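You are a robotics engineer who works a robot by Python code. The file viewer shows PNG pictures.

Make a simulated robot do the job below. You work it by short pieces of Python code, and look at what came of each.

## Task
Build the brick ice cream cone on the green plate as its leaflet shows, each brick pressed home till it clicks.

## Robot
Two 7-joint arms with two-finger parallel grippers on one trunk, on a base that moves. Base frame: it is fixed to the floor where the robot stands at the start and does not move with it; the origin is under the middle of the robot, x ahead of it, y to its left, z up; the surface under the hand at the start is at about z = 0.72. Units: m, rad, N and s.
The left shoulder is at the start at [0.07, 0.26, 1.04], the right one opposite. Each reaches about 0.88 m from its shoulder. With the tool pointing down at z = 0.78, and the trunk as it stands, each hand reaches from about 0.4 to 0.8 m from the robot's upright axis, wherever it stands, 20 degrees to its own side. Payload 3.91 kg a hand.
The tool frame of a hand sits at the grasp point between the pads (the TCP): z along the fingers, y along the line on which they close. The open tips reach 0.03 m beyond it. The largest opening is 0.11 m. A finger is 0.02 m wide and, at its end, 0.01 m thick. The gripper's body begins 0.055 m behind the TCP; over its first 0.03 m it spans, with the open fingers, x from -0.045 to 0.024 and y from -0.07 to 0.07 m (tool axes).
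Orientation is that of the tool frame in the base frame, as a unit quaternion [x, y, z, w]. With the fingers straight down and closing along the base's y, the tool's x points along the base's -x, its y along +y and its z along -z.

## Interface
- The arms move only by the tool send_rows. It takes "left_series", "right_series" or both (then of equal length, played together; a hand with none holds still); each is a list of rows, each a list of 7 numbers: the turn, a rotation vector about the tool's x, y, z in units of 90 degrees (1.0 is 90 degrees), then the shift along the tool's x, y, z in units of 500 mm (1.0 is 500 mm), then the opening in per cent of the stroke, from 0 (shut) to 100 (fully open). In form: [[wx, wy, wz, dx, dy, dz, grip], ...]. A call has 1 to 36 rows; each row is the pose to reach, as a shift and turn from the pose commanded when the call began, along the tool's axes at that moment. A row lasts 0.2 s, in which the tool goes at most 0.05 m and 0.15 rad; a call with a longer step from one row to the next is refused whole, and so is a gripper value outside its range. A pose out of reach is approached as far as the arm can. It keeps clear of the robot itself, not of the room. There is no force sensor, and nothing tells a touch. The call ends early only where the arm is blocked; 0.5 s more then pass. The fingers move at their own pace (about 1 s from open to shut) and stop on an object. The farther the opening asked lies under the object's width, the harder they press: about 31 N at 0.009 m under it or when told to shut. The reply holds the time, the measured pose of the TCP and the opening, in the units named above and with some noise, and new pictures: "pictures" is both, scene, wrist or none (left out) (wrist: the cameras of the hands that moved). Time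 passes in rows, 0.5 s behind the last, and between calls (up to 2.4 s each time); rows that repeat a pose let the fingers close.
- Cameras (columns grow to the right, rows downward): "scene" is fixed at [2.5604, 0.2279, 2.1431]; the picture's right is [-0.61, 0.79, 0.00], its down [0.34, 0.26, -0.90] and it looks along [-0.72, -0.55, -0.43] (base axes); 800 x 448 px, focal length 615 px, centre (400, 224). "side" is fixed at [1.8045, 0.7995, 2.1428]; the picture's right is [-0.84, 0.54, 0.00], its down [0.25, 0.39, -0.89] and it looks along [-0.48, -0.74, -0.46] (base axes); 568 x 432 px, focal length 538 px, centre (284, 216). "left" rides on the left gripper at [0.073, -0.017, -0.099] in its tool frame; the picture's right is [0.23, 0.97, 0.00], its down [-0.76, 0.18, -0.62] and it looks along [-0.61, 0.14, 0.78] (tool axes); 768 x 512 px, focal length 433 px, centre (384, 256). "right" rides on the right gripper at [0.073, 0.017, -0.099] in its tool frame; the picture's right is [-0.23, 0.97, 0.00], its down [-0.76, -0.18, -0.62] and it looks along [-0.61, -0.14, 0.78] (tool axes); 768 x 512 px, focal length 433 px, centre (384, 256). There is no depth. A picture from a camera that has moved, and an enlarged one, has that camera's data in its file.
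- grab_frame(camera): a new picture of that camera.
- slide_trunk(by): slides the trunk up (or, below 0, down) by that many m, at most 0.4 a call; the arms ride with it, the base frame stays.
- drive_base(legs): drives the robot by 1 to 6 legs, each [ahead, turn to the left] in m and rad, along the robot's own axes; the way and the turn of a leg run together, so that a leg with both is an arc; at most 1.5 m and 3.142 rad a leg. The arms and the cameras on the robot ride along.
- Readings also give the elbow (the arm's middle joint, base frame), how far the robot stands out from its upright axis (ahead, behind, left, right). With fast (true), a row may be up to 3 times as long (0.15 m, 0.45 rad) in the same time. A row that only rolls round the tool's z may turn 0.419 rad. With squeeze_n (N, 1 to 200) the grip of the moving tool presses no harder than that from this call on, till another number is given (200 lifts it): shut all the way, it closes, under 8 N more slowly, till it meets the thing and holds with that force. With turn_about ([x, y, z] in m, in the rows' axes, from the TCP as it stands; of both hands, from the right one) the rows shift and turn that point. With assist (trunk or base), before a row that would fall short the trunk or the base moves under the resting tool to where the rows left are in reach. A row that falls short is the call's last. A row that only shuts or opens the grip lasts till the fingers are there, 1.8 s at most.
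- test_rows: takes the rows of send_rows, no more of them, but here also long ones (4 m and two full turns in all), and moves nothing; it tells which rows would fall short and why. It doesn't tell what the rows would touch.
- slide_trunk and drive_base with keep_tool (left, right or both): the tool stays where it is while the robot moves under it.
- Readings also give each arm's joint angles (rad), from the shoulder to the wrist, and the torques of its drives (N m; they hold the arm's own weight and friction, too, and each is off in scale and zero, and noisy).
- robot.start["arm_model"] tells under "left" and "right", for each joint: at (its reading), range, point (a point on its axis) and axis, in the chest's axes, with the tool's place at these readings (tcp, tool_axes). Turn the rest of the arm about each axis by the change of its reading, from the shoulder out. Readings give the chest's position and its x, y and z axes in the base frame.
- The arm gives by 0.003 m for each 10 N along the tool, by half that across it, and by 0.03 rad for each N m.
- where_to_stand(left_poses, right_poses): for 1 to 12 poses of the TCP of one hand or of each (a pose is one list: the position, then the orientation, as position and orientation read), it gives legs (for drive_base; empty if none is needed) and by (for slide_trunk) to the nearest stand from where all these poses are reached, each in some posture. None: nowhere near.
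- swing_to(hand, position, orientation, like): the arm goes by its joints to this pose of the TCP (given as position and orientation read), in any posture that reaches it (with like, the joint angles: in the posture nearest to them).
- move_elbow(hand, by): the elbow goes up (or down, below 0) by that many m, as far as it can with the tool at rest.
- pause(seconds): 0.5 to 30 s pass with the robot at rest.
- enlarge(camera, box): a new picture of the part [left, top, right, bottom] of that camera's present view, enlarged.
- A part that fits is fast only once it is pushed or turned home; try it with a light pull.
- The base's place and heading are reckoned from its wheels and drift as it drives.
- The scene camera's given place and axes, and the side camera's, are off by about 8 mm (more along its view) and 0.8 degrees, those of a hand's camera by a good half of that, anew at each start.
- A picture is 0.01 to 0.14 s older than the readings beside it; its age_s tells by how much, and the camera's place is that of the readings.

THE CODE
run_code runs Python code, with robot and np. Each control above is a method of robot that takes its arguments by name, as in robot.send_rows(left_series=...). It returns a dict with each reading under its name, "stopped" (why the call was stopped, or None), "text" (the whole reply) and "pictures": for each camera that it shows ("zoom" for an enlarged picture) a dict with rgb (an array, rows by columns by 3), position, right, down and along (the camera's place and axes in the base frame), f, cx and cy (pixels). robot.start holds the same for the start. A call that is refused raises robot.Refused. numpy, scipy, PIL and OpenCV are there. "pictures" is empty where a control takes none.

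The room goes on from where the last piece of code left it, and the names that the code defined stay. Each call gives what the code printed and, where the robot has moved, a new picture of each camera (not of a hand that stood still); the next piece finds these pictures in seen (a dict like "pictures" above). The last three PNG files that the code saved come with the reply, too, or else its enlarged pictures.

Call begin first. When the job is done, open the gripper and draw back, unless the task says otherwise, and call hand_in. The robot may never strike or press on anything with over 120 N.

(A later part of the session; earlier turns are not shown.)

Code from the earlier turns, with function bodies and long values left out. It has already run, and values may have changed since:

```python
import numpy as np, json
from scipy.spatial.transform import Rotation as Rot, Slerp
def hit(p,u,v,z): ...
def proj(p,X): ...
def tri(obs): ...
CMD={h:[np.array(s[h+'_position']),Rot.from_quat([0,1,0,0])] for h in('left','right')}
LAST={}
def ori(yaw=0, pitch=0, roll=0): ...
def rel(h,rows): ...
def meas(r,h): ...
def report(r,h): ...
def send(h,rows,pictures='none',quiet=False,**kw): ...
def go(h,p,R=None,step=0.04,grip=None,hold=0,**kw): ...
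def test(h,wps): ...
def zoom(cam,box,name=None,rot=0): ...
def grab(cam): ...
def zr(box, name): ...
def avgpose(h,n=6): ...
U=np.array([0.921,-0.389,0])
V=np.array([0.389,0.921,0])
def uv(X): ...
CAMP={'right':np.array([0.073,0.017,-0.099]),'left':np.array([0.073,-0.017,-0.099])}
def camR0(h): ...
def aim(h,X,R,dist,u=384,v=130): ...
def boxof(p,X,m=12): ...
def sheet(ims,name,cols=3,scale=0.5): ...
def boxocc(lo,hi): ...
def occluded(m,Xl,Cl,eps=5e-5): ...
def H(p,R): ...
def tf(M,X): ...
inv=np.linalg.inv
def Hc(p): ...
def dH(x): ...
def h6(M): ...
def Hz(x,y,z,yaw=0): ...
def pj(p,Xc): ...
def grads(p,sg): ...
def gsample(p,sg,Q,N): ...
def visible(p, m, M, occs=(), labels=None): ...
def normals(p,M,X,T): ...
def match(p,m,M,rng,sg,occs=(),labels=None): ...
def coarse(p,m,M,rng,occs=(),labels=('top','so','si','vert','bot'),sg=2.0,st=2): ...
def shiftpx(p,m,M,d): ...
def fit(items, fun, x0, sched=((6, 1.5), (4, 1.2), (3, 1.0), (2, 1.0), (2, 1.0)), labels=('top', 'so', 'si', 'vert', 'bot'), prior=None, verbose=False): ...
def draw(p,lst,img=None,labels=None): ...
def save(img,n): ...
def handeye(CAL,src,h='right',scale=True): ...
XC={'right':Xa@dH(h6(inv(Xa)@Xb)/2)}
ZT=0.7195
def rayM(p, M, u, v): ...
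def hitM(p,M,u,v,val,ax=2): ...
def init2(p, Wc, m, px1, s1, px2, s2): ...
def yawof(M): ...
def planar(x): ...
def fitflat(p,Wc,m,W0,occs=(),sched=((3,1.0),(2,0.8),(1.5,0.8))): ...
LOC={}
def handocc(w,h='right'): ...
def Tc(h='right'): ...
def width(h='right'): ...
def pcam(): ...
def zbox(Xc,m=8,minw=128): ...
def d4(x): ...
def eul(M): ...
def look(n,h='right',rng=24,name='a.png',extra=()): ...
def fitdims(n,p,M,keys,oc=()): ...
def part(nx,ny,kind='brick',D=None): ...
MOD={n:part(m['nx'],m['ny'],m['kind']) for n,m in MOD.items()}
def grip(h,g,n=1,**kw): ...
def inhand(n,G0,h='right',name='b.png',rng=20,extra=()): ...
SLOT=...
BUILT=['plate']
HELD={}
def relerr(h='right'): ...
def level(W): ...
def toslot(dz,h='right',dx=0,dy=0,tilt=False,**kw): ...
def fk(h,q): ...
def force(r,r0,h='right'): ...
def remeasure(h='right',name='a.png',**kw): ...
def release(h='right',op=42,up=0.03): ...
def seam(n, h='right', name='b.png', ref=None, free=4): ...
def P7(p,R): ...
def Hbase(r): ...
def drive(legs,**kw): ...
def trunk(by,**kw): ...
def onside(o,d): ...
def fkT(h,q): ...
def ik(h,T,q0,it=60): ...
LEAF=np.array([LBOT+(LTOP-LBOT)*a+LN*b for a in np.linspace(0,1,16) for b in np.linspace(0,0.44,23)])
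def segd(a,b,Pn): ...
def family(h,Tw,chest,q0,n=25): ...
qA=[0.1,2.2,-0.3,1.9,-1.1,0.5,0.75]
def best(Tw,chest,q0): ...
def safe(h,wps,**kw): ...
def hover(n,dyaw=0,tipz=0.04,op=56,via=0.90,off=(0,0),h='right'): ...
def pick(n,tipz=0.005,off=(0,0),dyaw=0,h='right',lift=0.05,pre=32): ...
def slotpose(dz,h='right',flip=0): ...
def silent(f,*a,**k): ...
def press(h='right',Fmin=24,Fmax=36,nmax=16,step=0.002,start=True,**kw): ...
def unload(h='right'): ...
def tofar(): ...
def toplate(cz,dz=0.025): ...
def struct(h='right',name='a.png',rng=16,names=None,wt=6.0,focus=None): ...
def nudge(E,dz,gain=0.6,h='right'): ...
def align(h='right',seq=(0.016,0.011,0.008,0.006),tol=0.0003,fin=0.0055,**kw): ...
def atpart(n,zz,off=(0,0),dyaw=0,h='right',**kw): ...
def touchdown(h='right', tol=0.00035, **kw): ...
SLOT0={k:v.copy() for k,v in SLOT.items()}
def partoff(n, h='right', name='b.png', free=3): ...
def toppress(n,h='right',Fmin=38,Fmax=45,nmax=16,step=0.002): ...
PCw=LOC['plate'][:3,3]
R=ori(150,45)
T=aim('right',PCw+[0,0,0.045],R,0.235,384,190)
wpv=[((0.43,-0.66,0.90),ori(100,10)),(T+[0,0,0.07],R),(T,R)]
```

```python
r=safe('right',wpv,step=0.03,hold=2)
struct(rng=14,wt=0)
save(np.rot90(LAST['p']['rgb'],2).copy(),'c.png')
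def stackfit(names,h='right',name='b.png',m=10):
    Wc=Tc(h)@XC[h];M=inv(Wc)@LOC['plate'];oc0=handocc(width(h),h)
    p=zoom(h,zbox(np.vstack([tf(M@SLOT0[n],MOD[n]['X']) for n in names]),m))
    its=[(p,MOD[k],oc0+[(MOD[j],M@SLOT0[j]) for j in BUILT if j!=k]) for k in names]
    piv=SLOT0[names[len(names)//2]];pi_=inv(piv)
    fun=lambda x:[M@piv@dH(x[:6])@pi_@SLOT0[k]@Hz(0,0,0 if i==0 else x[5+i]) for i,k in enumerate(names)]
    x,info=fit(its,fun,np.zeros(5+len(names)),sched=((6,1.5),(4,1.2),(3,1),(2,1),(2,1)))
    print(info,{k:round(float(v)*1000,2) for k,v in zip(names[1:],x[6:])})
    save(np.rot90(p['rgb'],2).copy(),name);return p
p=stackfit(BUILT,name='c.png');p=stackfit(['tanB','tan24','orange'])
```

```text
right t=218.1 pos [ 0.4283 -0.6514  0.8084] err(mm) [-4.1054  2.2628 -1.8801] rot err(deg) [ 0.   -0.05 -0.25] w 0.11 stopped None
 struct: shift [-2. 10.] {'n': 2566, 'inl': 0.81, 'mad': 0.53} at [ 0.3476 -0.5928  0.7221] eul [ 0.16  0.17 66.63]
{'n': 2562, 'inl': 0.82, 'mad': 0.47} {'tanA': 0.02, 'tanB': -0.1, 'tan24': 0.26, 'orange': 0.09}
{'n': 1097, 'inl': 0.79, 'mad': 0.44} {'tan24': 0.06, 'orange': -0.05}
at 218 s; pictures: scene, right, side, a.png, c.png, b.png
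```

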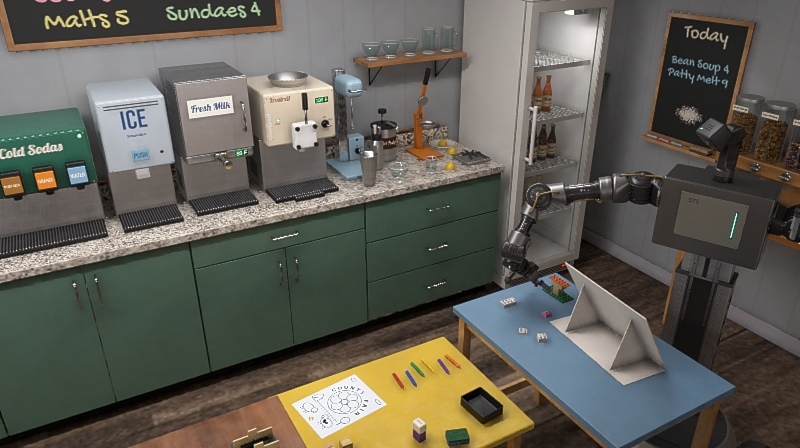

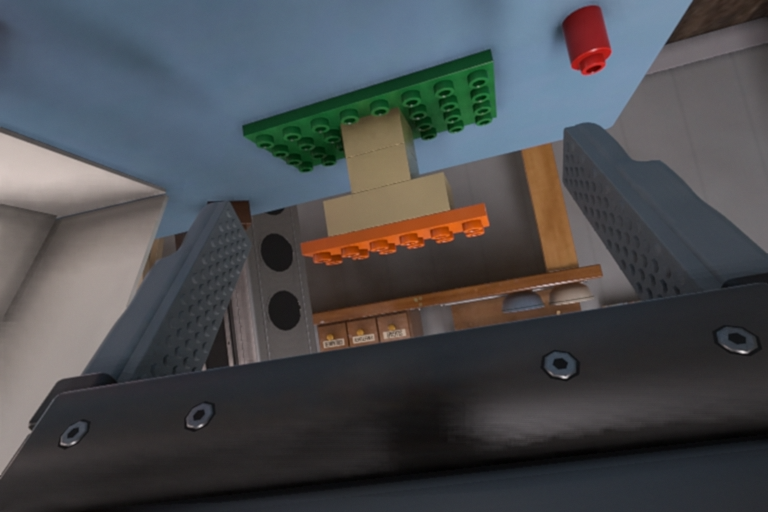

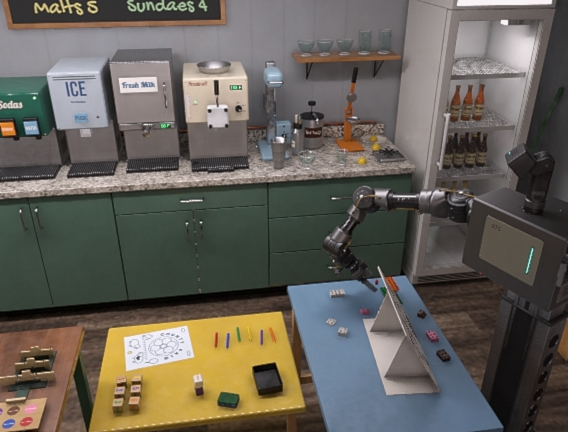

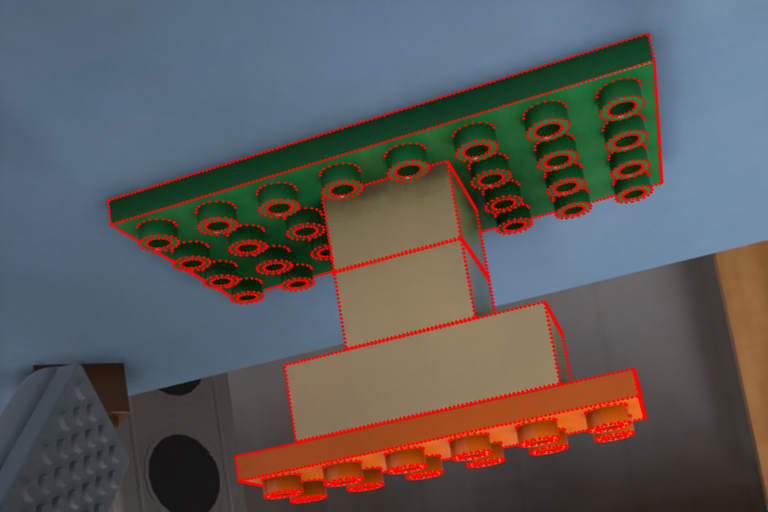

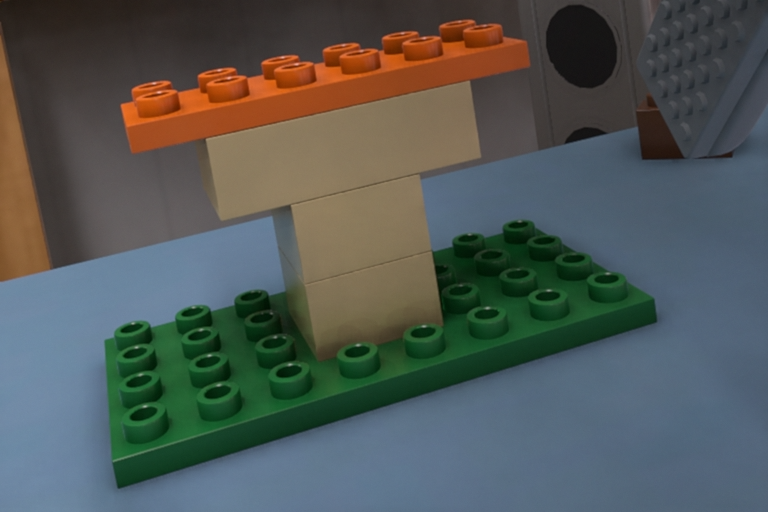

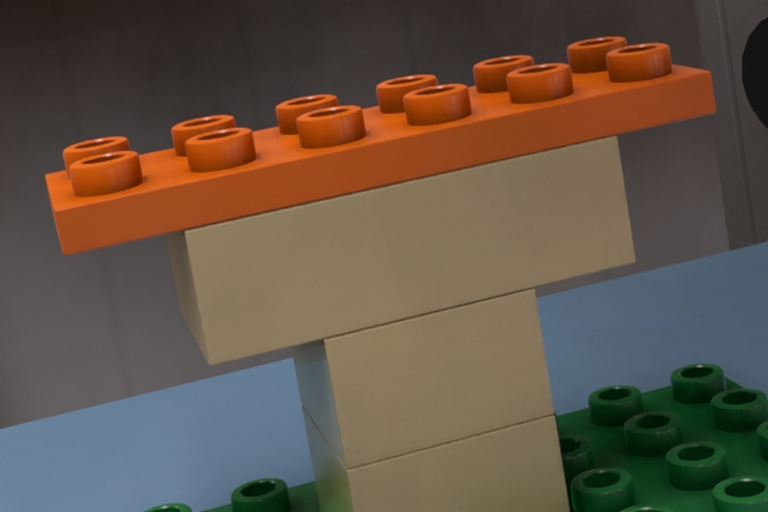

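```python
r=safe('right',[(T+[0,0,0.07],R),((0.45,-0.68,0.92),ori(100,10)),((0.47,-0.68,1.06),ori(90))],quiet=True)
r=trunk(-0.22)
chA=Hz(0,0,1.04)
for n,pp,y in(('S1',(0.43,-0.73,0.752),67),('S2',(0.46,-0.63,0.752),67),('S3',(0.2325,-0.657,0.75),67),('brownS',(0.335,-0.417,0.752),114),('pink23',(0.405,-0.2985,0.752),67),('brown23',(0.452,-0.197,0.752),67),('plate hi',(0.345,-0.591,0.93),67)):
    print(n,best(H(pp,ori(y)),chA,qA))
r=hover('white24',via=0.84,tipz=0.035);p,M=look('white24',rng=30)
```

```text
left t=224.9 pos [0.4808 0.2324 1.0978] err(mm) [0.2 0.2 0.4] rot err(deg) [0. 0. 0.] w 0.11 stopped None
right t=224.9 pos [ 0.4653 -0.6785  0.8372] err(mm) [-4.7  1.5 -2.8] rot err(deg) [0.16 0.16 0.  ] w 0.11 stopped None
[0.2241, -0.0781, 1.043] None
S1 margin 0.21 (j1) q [-0.95  2.21 -0.2   1.2  -0.4   0.7   0.79] elbow [ 0.27 -0.57  1.14] leaf 0.223
S2 margin 0.27 (j1) q [-0.88  2.29 -0.09  1.48 -0.48  0.51  0.96] elbow [ 0.28 -0.55  1.17] leaf 0.135
S3 margin 0.59 (j4) q [ 0.29  1.97 -0.97  1.92 -0.84  0.16  0.56] elbow [ 0.05 -0.62  1.16] leaf 0.301
brownS margin 0.14 (j4) q [-0.74  2.38 -0.    2.37 -0.53 -0.11  0.65] elbow [ 0.28 -0.52  1.22] leaf 0.163
pink23 margin 0.07 (j2) q [-1.07  2.5   0.66  2.27 -0.87 -0.04  1.83] elbow [ 0.36 -0.47  1.17] leaf 0.159
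brown23 margin -0.13 (j2) q [-1.27  2.69  1.01  2.08 -1.07  0.04  1.96] elbow [ 0.41 -0.4   1.13] leaf 0.165
plate hi margin 0.35 (j2) q [-0.03  2.21 -0.21  1.91 -1.11  0.52  0.81] elbow [ 0.11 -0.57  1.26] leaf 0.237
right t=228.2 pos [ 0.5392 -0.7252  0.781 ] err(mm) [-6.7772  1.6585 -2.5   ] rot err(deg) [ 0.39 -0.33 -0.3 ] w 0.0616 stopped None
elbow [0.3216, -0.7043, 1.1352] q [0.03, 1.848, -0.407, 1.789, -1.141, 0.195, -0.904]
white24 shift [-20.   8.] {'n': 633, 'inl': 0.93, 'mad': 0.29} at [ 0.5484 -0.7248  0.7228] yaw 153.70 moved mm [2.4051 2.0908 3.3165]
at 228 s; pictures: scene, right, left, side, a.png
```

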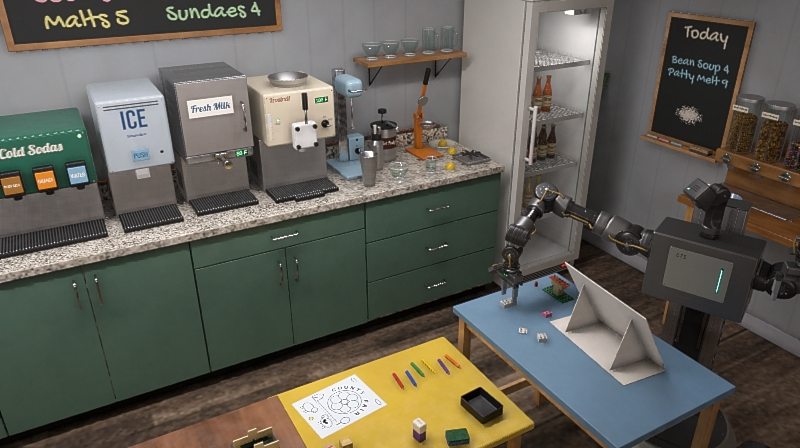

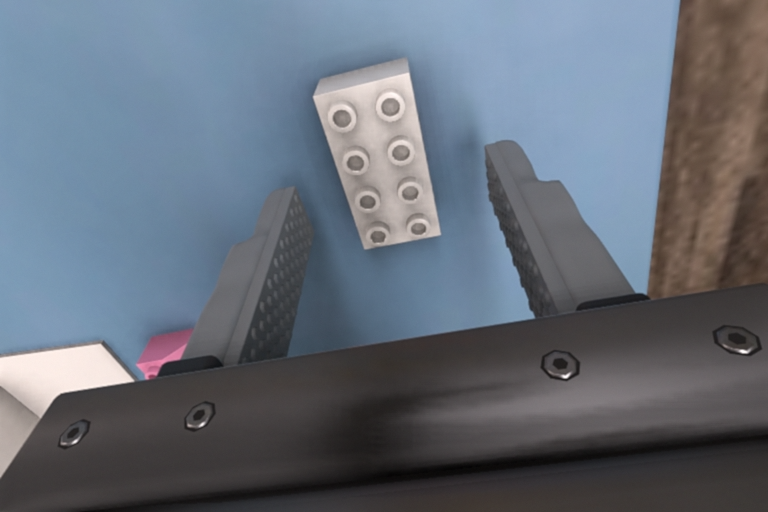

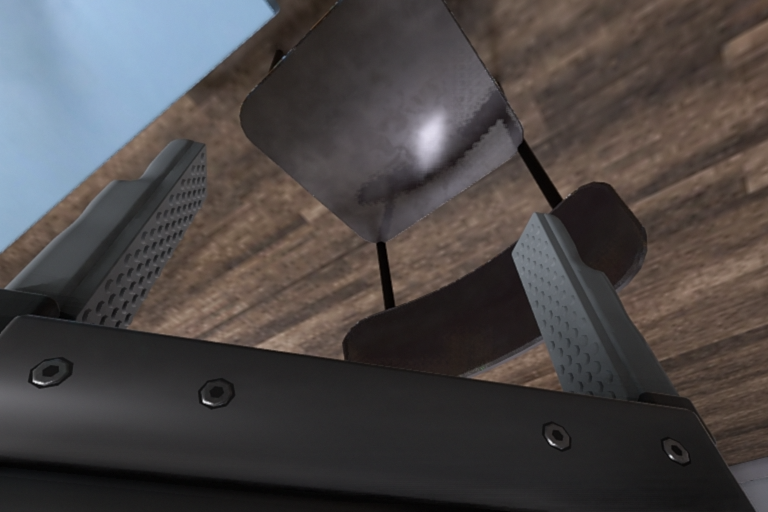

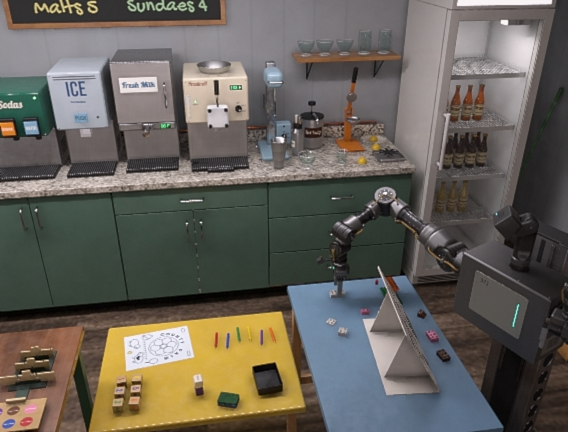

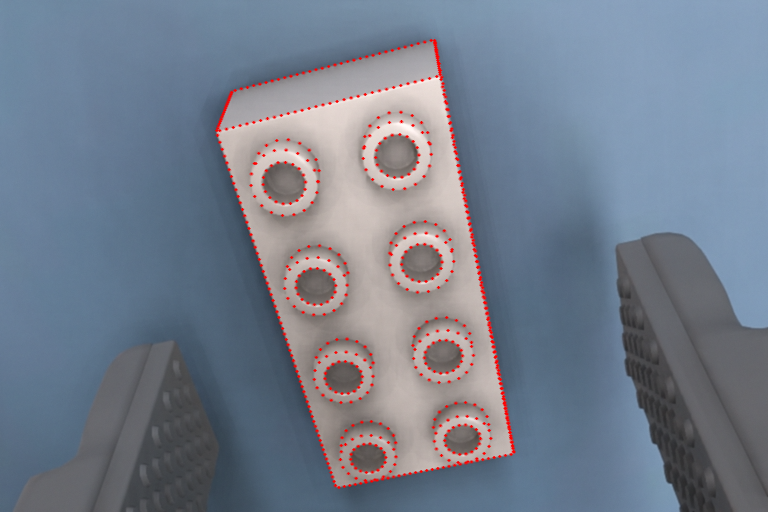

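```python
G=pick('white24',tipz=0.005,lift=0.04)
def putdown(xy,yaw,ztab,h='right',op=50,via=None,up=0.045):
    n,G=HELD[h];S=Hz(xy[0],xy[1],ztab,yaw)
    a=yawof(S)-yawof(Tc(h)@G);a=(a+180)%360-180;R=Rot.from_euler('z',a,degrees=True)*CMD[h][1];T=S[:3,3]-R.apply(G[:3,3])
    zv=max(CMD[h][0][2],T[2]+0.035)
    r=safe(h,(via or [])+[(np.r_[T[:2],zv],R),(T+[0,0,0.012],R)],step=0.035,hold=1,quiet=True)
    r0=go(h,T+[0,0,0.005],R,hold=1,quiet=True)
    for k in range(8):
        r=go(h,CMD[h][0]-[0,0,0.0015],hold=1,quiet=True);F=force(r,r0,h)
        if F[2]>4.0: break
    print('set down at cmd %.1f mm, F'%((CMD[h][0][2]-T[2])*1000),F.round(1))
    r=go(h,CMD[h][0]+[0,0,0.001],quiet=True)
    LOC[n]=level(Tc(h)@G);grip(h,op,quiet=True);del HELD[h]
    r=go(h,CMD[h][0]+[0,0,up],step=0.012,hold=1,quiet=True);look(n,h,rng=30);return r
r=putdown((0.43,-0.725),67,LOC['white24'][2,3])
```

```text
white24 shift [4. 2.] {'n': 550, 'inl': 0.93, 'mad': 0.27} at [ 0.5479 -0.725   0.7227] yaw 153.81 moved mm [-0.5116 -0.1922 -0.1563]
white24 shift [ 2. -2.] {'n': 545, 'inl': 0.93, 'mad': 0.26} at [ 0.5478 -0.7252  0.7223] yaw 153.40 moved mm [-0.0275 -0.2666 -0.3576]
white24 shift [2. 2.] {'n': 546, 'inl': 0.94, 'mad': 0.25} at [ 0.5478 -0.7254  0.7229] yaw 153.52 moved mm [-0.0539 -0.1932  0.6417]
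before closing, in tool mm [ 1.0383  0.1969 33.3583]
right t=232.1 pos [ 0.5431 -0.7236  0.7531] err(mm) [-3.8491  1.1786 -3.2026] rot err(deg) [ 0.17 -0.28 -0.11] w 0.0308 stopped None
right t=233.3 pos [ 0.5416 -0.7232  0.7941] err(mm) [-5.3491  1.5786 -2.2026] rot err(deg) [ 0.31 -0.19 -0.11] w 0.0308 stopped None
white24 in hand: shift [0. 2.] {'n': 477, 'inl': 0.96, 'mad': 0.18} pos(tool) mm [ 0.9191  0.1344 33.0352] eul [ 0.3632 -0.0934  0.1469]
set down at cmd -1.0 mm, F [0.3 0.4 5. ]
white24 shift [0. 2.] {'n': 556, 'inl': 0.97, 'mad': 0.28} at [ 0.4303 -0.7248  0.7229] yaw 66.91 moved mm [ 0.3013  0.2345 -0.047 ]
at 242 s; pictures: scene, right, side, b.png, a.png
```

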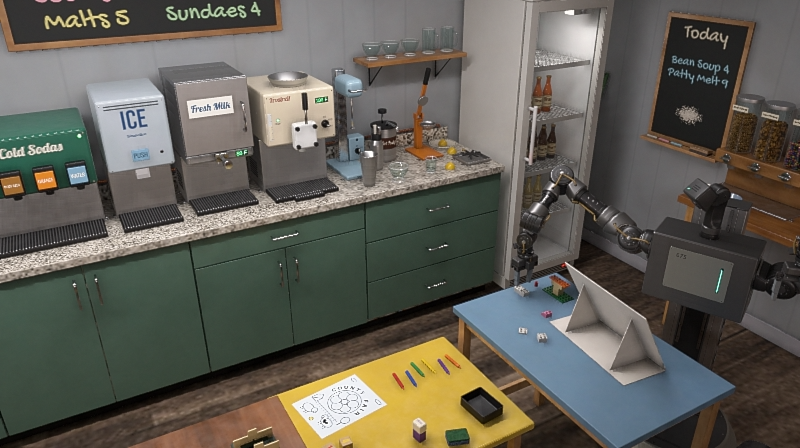

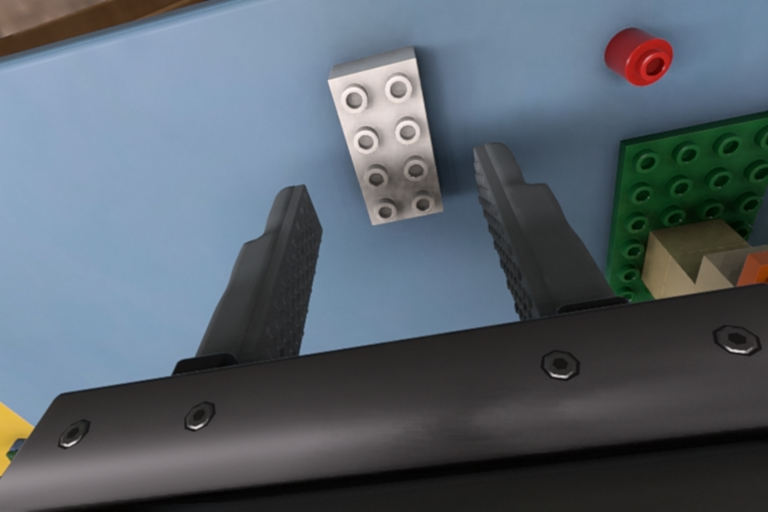

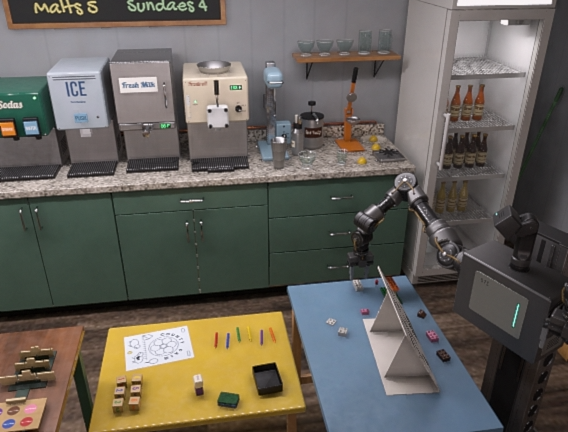

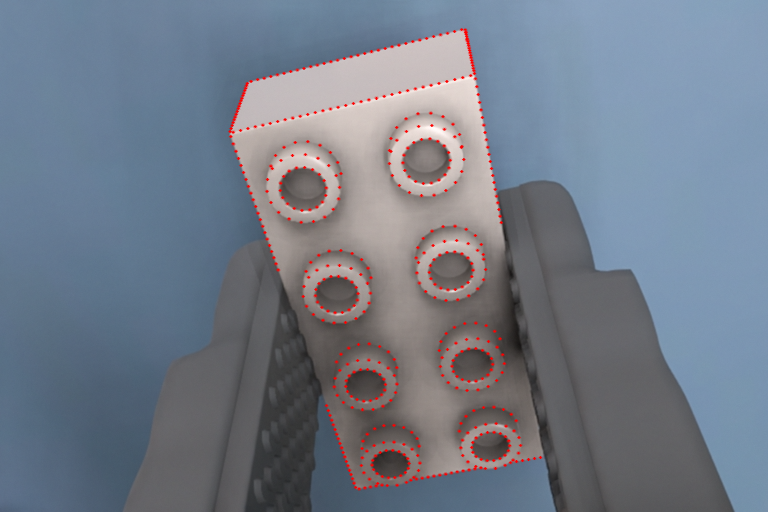

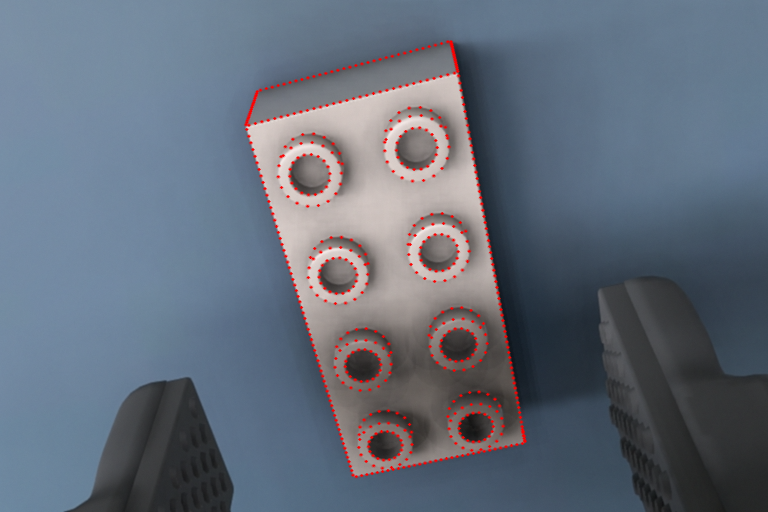

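```python
def leafclear(r,h='right'):
    ch=H(r['chest position'],np.array(r['chest axes']).T);F,pts,axs=fkT(h,r[h+'_joint angles']);w_=tf(ch,pts);t=tf(ch,[F[:3,3]])[0]
    return np.array([segd(w_[1],w_[3],LEAF),segd(w_[3],w_[5],LEAF),segd(w_[5],t,LEAF)]).round(3)
def XY(u,v): return (u*U+v*V)[:2]
LOC['whiteP'][:3,3]+=[0.003,0.002,0.003]
r=safe('right',[((0.50,-0.73,0.84),ori(80)),((0.65,-0.68,0.85),ori(110))],quiet=True);print(leafclear(r))
r=hover('whiteP',via=0.85,tipz=0.032,op=48);print(leafclear(r));p,M=look('whiteP',rng=60)
```

```text
[0.215 0.192 0.203]
right t=246.5 pos [ 0.6818 -0.5882  0.7772] err(mm) [-5.4031 -0.7719 -3.3   ] rot err(deg) [ 0.16  0.03 -0.32] w 0.0526 stopped None
elbow [0.4899, -0.6314, 1.1831] q [-0.826, 2.238, 0.283, 1.808, -0.841, 0.281, 0.304]
[0.177 0.134 0.173]
whiteP shift [28.  2.] {'n': 319, 'inl': 0.99, 'mad': 0.22} at [ 0.6847 -0.5879  0.7228] yaw 114.34 moved mm [-2.5152 -0.4785  0.2979]
at 246 s; pictures: scene, right, side, a.png
```

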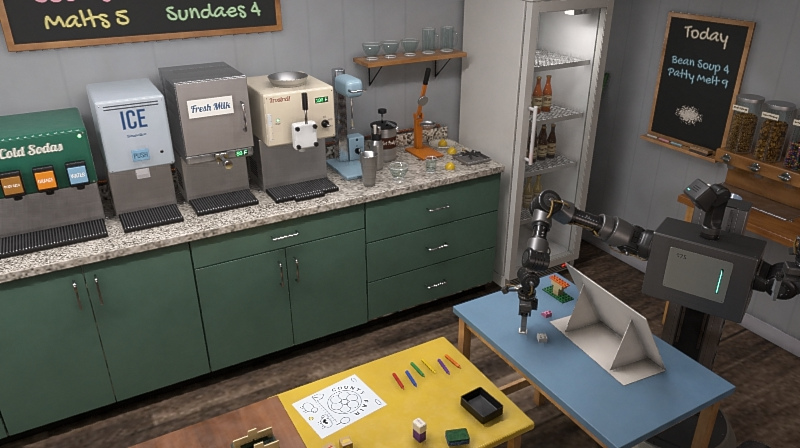

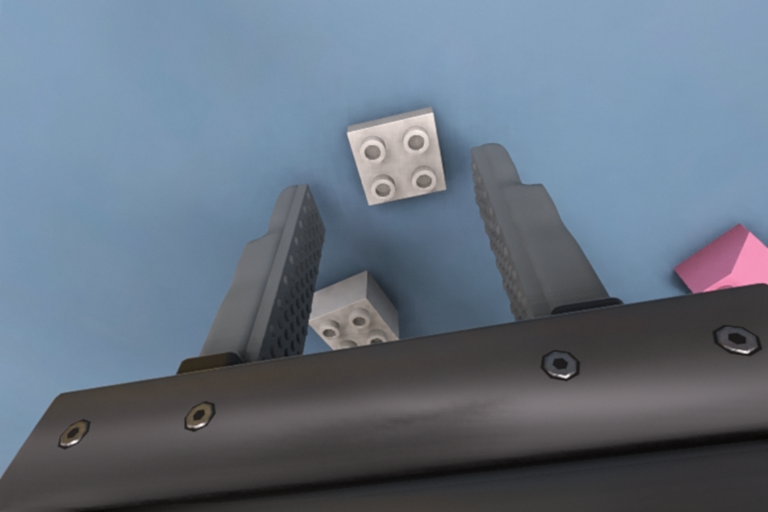

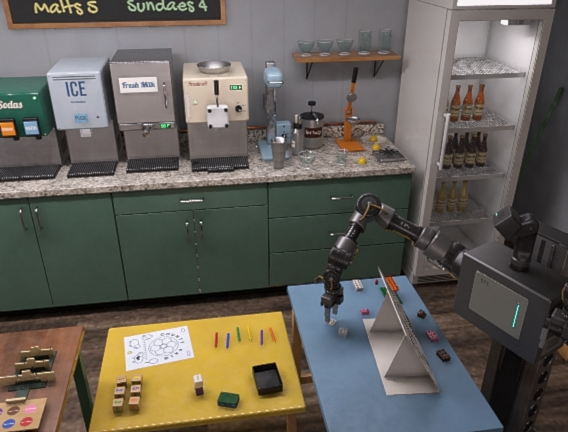

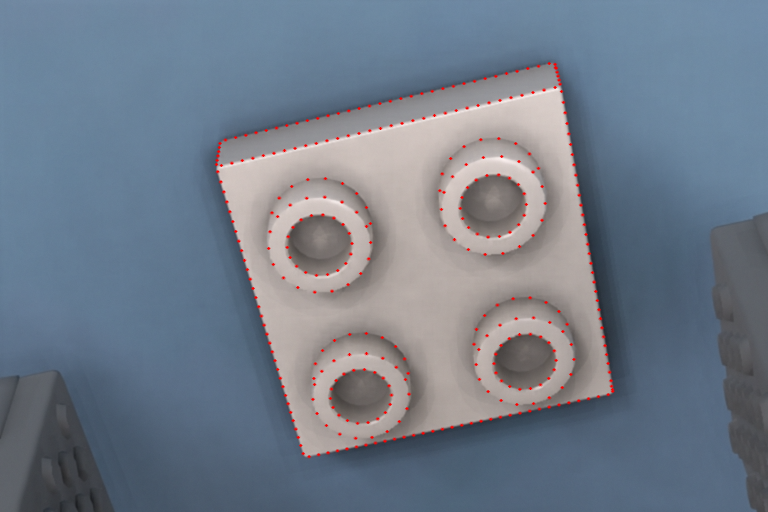

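```python
G=pick('whiteP',tipz=0.0022,lift=0.05)
r=putdown(XY(0.765,-0.50),67,LOC['whiteP'][2,3],via=[((0.64,-0.68,0.81),ori(100))])
LOC['white22'][:3,3]+=[0.0,0.002,0.003]
g=LOC['white22']
wps=[((0.62,-0.68,0.83),ori(55)),((0.69,-0.58,0.83),ori(40))]
r=safe('right',wps,grip=48,quiet=True);print(leafclear(r))
r=test('right',[((g[0,3],g[1,3],0.83),ori(yawof(g))),((g[0,3],g[1,3],0.755),ori(yawof(g)))])
```

```text
whiteP shift [ 0. -6.] {'n': 322, 'inl': 0.98, 'mad': 0.23} at [ 0.6847 -0.588   0.7218] yaw 114.46 moved mm [ 0.0301 -0.074  -0.9785]
whiteP shift [0. 0.] {'n': 320, 'inl': 0.96, 'mad': 0.2} at [ 0.6849 -0.5884  0.7226] yaw 114.05 moved mm [ 0.1568 -0.4475  0.7425]
whiteP shift [8. 8.] {'n': 320, 'inl': 0.97, 'mad': 0.25} at [ 0.684  -0.5879  0.7229] yaw 114.16 moved mm [-0.8735  0.5315  0.3241]
before closing, in tool mm [ 0.1586  0.5811 30.8759]
right t=250.2 pos [ 0.6816 -0.5878  0.7501] err(mm) [-2.8673 -0.2852 -3.6619] rot err(deg) [ 0.06  0.1  -0.13] w 0.0305 stopped None
right t=251.4 pos [ 0.6807 -0.5871  0.8013] err(mm) [-3.7673  0.4148 -2.4619] rot err(deg) [ 0.06  0.1  -0.13] w 0.0305 stopped None
whiteP in hand: shift [2. 4.] {'n': 263, 'inl': 0.92, 'mad': 0.25} pos(tool) mm [-0.1786  0.0525 30.6499] eul [ 0.1997  0.01   -1.0464]
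set down at cmd -4.0 mm, F [ 0.5 -1.   4.1]
whiteP shift [0. 2.] {'n': 319, 'inl': 0.95, 'mad': 0.28} at [ 0.5095 -0.7588  0.7225] yaw 67.06 moved mm [-0.5931 -0.723   2.5641]
[0.189 0.147 0.169]
every row is in reach
at 263 s; pictures: scene, right, side, b.png, a.png
```

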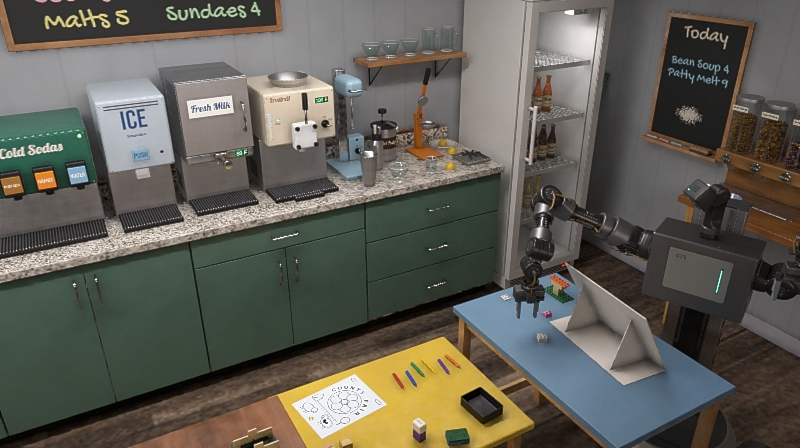

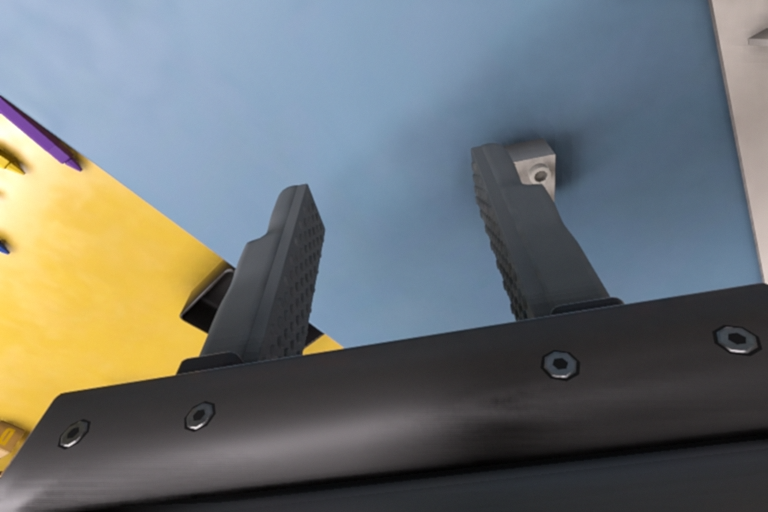

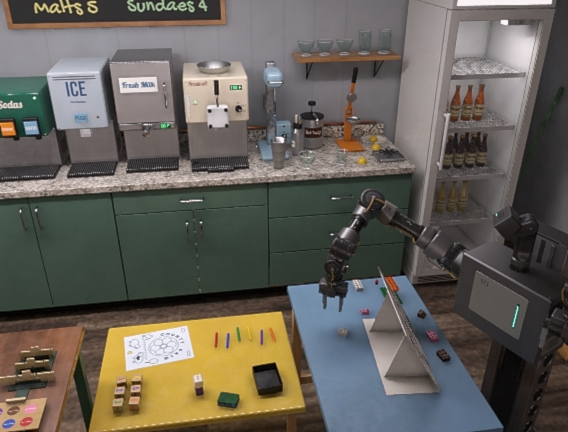

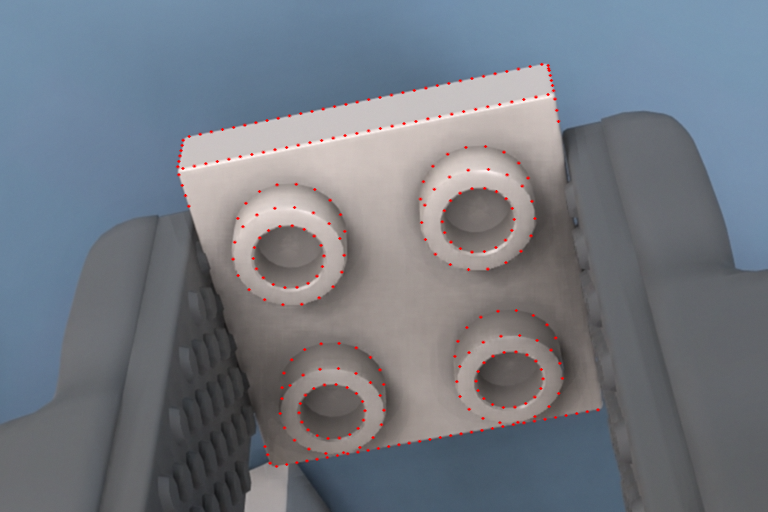

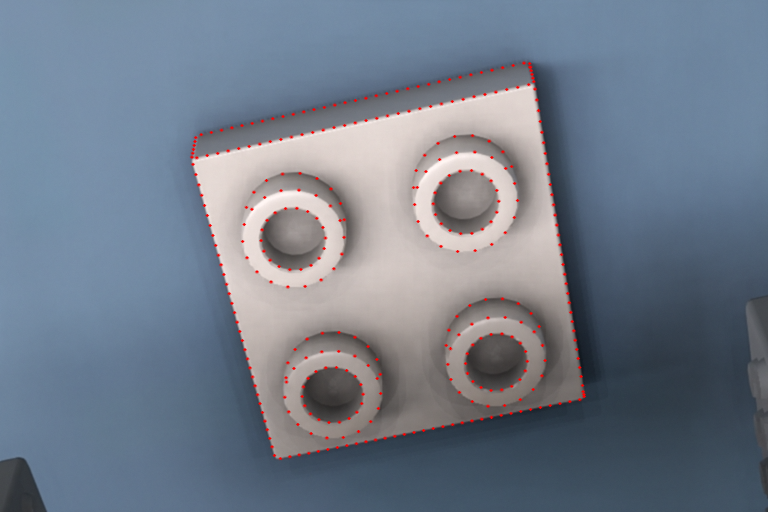

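```python
r=go('right',(g[0,3],g[1,3],0.83),ori(yawof(g)),step=0.02);cl=leafclear(r);print(cl)
if cl.min()>0.10:
    r=go('right',(g[0,3],g[1,3],0.79),step=0.015,hold=2);print(leafclear(r));p,M=look('white22',rng=60)
zoom('side',[280,190,430,350],'b.png');zoom('scene',[480,200,640,360],'c.png')
```

```text
right t=263.9 pos [ 0.6864 -0.5032  0.8277] err(mm) [-3.4088  1.4464 -2.3   ] rot err(deg) [ 0.07  0.15 -0.06] w 0.0529 stopped None
[0.185 0.128 0.132]
right t=265.0 pos [ 0.6861 -0.5021  0.7882] err(mm) [-3.7088  2.5464 -1.8   ] rot err(deg) [ 0.14  0.29 -0.06] w 0.0529 stopped None
[0.168 0.115 0.135]
white22 shift [-16. -10.] {'n': 367, 'inl': 0.9, 'mad': 0.36} at [ 0.6896 -0.5065  0.7226] yaw 39.01 moved mm [-0.2569 -1.8524  0.1214]
at 265 s; pictures: scene, right, side, a.png, b.png, c.png
```

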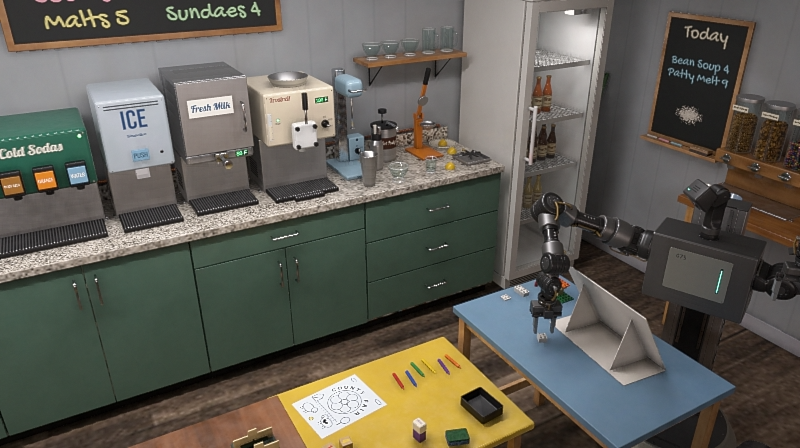

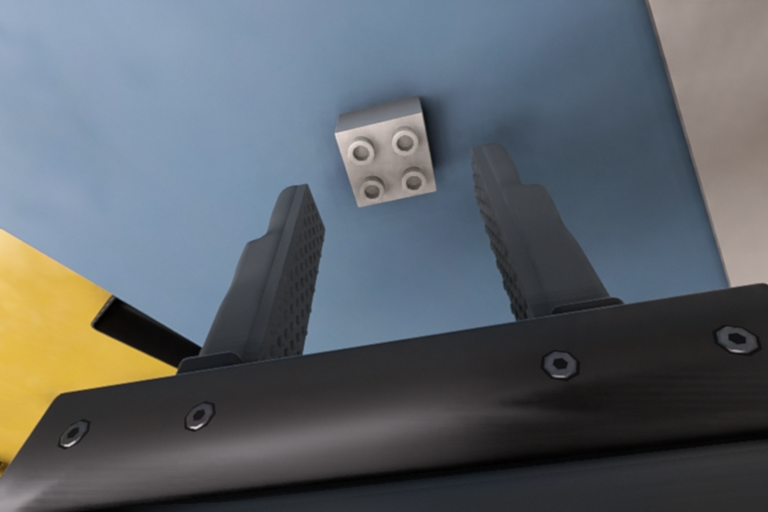

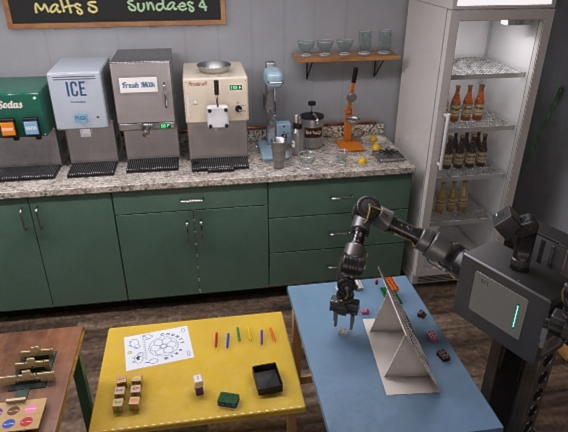

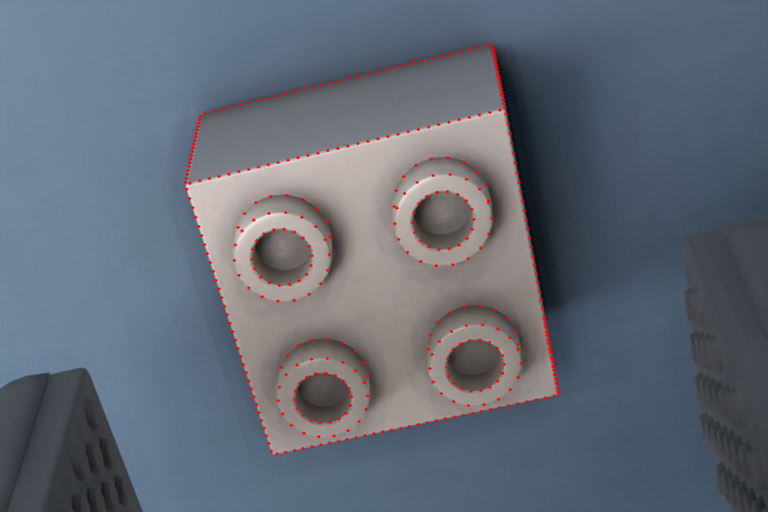

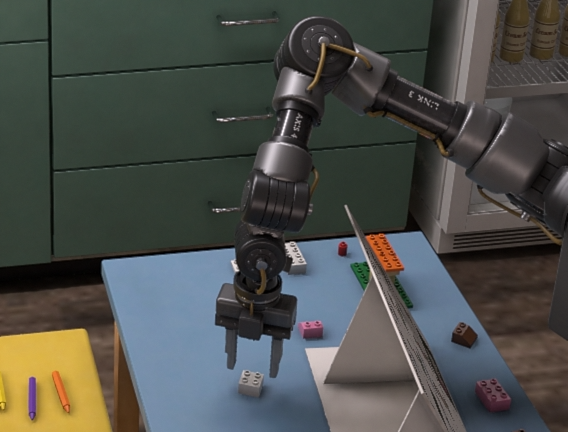

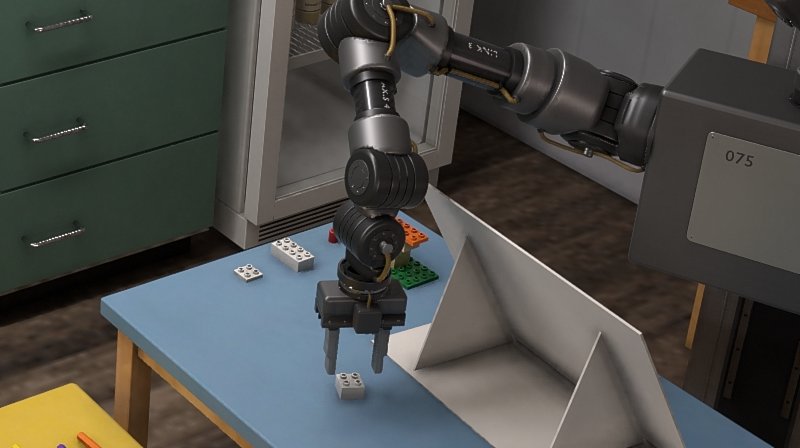

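```python
G=pick('white22',tipz=0.005,lift=0.05);print(leafclear(LAST['r']))
r=putdown(XY(0.68,-0.415),67,LOC['white22'][2,3],via=[((0.69,-0.58,0.81),ori(40)),((0.62,-0.68,0.81),ori(55))]);print(leafclear(r))
```

```text
white22 shift [ 4. -2.] {'n': 346, 'inl': 0.88, 'mad': 0.35} at [ 0.6895 -0.5061  0.7222] yaw 39.17 moved mm [-0.0579  0.3788 -0.4288]
white22 shift [-4. -8.] {'n': 348, 'inl': 0.87, 'mad': 0.36} at [ 0.6885 -0.5071  0.7229] yaw 39.36 moved mm [-0.95   -0.9569  0.7003]
white22 shift [0. 6.] {'n': 348, 'inl': 0.86, 'mad': 0.37} at [ 0.6892 -0.5067  0.7227] yaw 39.56 moved mm [ 0.6249  0.409  -0.2283]
before closing, in tool mm [ 0.2575 -0.0802 34.2283]
right t=269.4 pos [ 0.6847 -0.5052  0.7552] err(mm) [-4.6171  1.2426 -1.6928] rot err(deg) [ 0.14  0.29 -0.57] w 0.0307 stopped None
right t=270.6 pos [ 0.6856 -0.5066  0.8047] err(mm) [-3.7171 -0.1574 -2.1928] rot err(deg) [ 0.14  0.29 -0.57] w 0.0307 stopped None
white22 in hand: shift [ 0. -6.] {'n': 290, 'inl': 0.9, 'mad': 0.21} pos(tool) mm [ 0.3997  0.0519 35.0004] eul [-0.1254 -0.1156  0.1854]
[0.177 0.121 0.135]
set down at cmd -2.5 mm, F [-0.   0.4  7.7]
white22 shift [ 0. 14.] {'n': 347, 'inl': 0.97, 'mad': 0.22} at [ 0.4654 -0.6459  0.7224] yaw 66.61 moved mm [0.5446 0.8432 1.2242]
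[0.267 0.148 0.148]
at 279 s; pictures: scene, right, side, b.png, a.png
```

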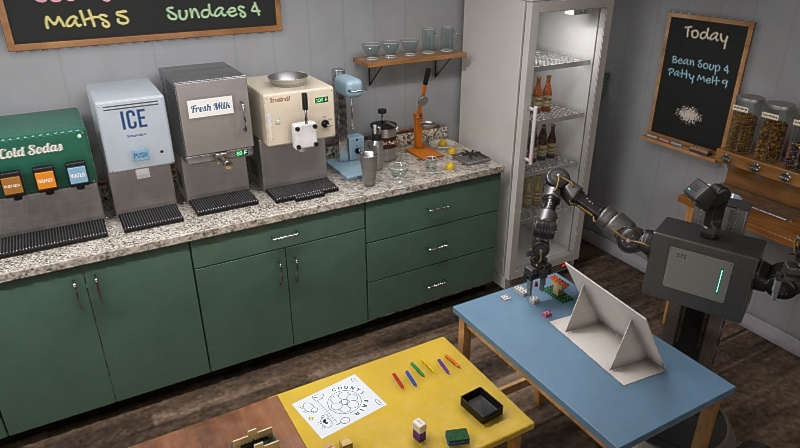

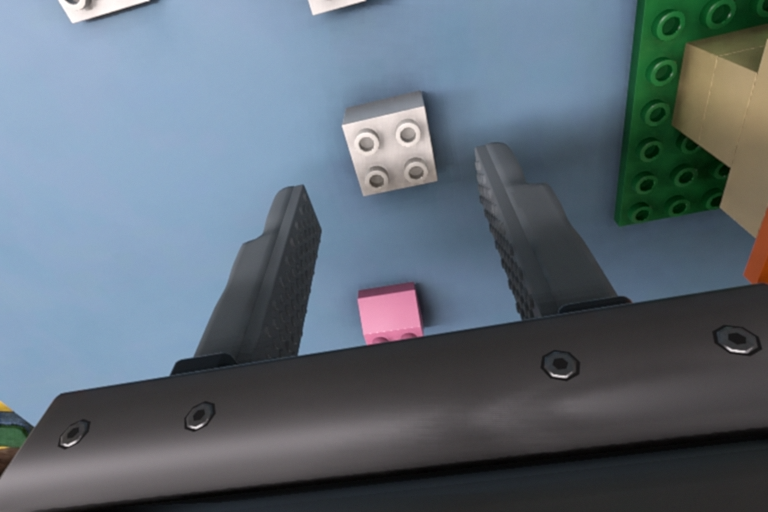

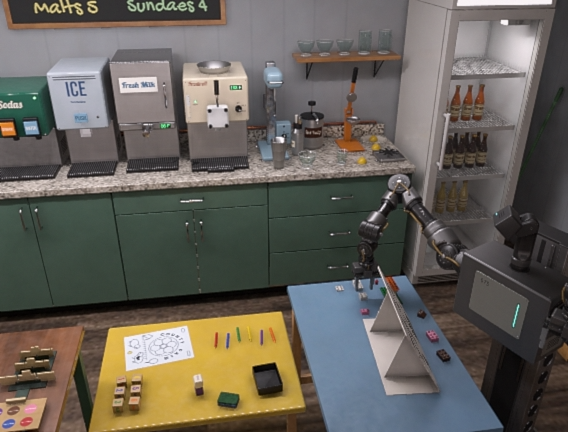

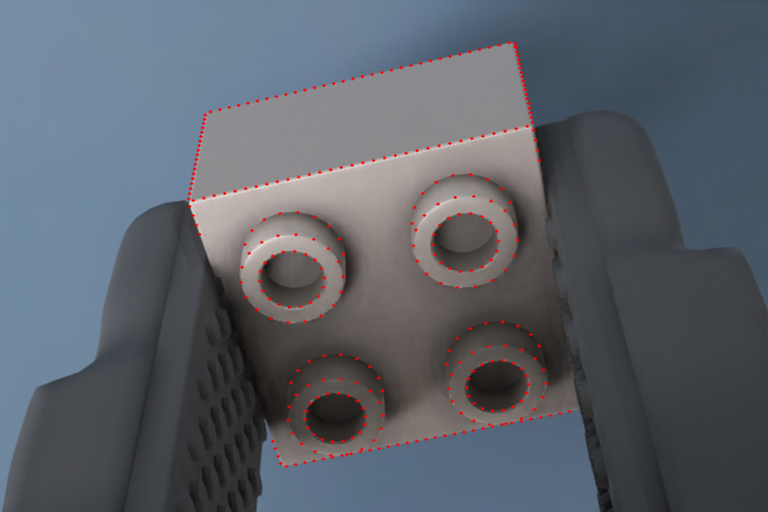

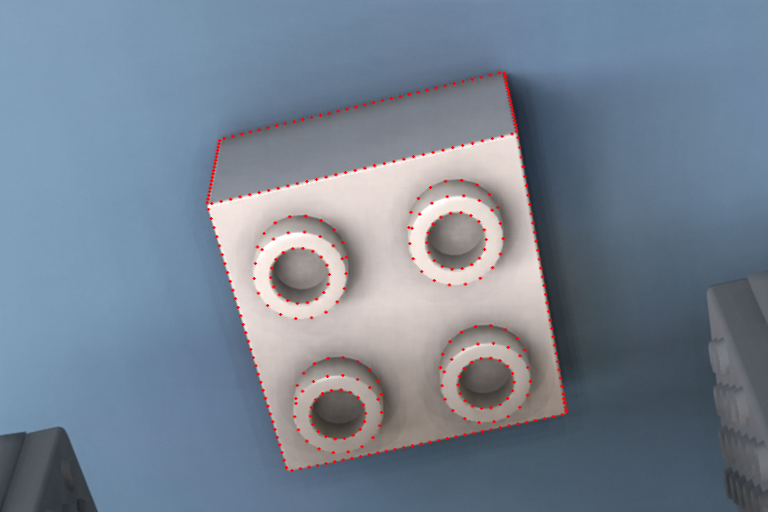

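```python
def look(n,h='right',rng=24,name='a.png',extra=()):
    m=MOD[n];Wc=Tc(h)@XC[h];M=inv(Wc)@LOC[n];oc=handocc(width(h),h)+list(extra)
    p=zoom(h,zbox(tf(M,m['X']),14))
    d,sc=coarse(p,m,M,rng,oc);M=shiftpx(p,m,M,d)
    f=(lambda x:d4(np.r_[x,0])) if m['kind']=='round' else d4
    x,info=fit([(p,m,oc)],lambda x:[M@f(x)],np.zeros(3 if m['kind']=='round' else 4),sched=((10,2),(6,1.5),(4,1.2),(3,1),(2,1),(2,1)));M=M@f(x)
    W=Wc@M;print(n,'shift',d,info,'at',W[:3,3],'yaw %.2f'%yawof(W),'moved mm',(W[:3,3]-LOC[n][:3,3])*1000)
    LOC[n]=W;save(draw(p,[(m,M,oc,(255,0,0))]),name);return p,M
def inhand(n,G0,h='right',name='b.png',rng=20,extra=()):
    m=MOD[n];M=inv(XC[h])@G0;oc=handocc(width(h),h)+list(extra)
    p=zoom(h,zbox(tf(M,m['X']),12))
    d,sc=coarse(p,m,M,rng,oc);M=shiftpx(p,m,M,d)
    f=(lambda x:dH(np.r_[x,0])) if m['kind']=='round' else dH
    x,info=fit([(p,m,oc)],lambda x:[M@f(x)],np.zeros(5 if m['kind']=='round' else 6),sched=((10,2),(6,1.5),(4,1.2),(3,1),(2,1),(2,1)));M=M@f(x)
    G=XC[h]@M;Gv=H((0,0,0),Rot.from_quat([0,1,0,0]))@G
    print(n,'in hand: shift',d,info,'pos(tool) mm',G[:3,3]*1000,'eul',eul(Gv))
    if name: save(draw(p,[(m,M,oc,(255,0,0))]),name)
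    return G
LOC['red']=Hz(0.3353+0.003,-0.6977-0.001,ZT+0.003,67)
r=safe('right',[(np.r_[XY(0.68,-0.52),0.85],ori(67))],quiet=True)
r=hover('red',via=0.85,tipz=0.036,op=36);p,M=look('red',rng=50)
D0,M2=fitdims('red',p,M,['rr','ro','ri','hs','hb'])
```

```text
right t=282.9 pos [ 0.3342 -0.6994  0.7822] err(mm) [-4.1 -0.7 -2.3] rot err(deg) [ 0.  0. -0.] w 0.0395 stopped None
elbow [0.1696, -0.654, 1.2125] q [0.653, 2.241, -1.415, 2.208, -0.775, 0.087, 0.452]
red shift [-2. 22.] {'n': 108, 'inl': 0.62, 'mad': 0.58} at [ 0.3401 -0.6964  0.7199] yaw 67.00 moved mm [ 1.7813  2.3042 -2.5721]
{'rr': 19.22, 'ro': 73.62, 'ri': 46.04, 'hs': 20.13, 'hb': 34.93} 0.0
at 283 s; pictures: scene, right, side, a.png
```

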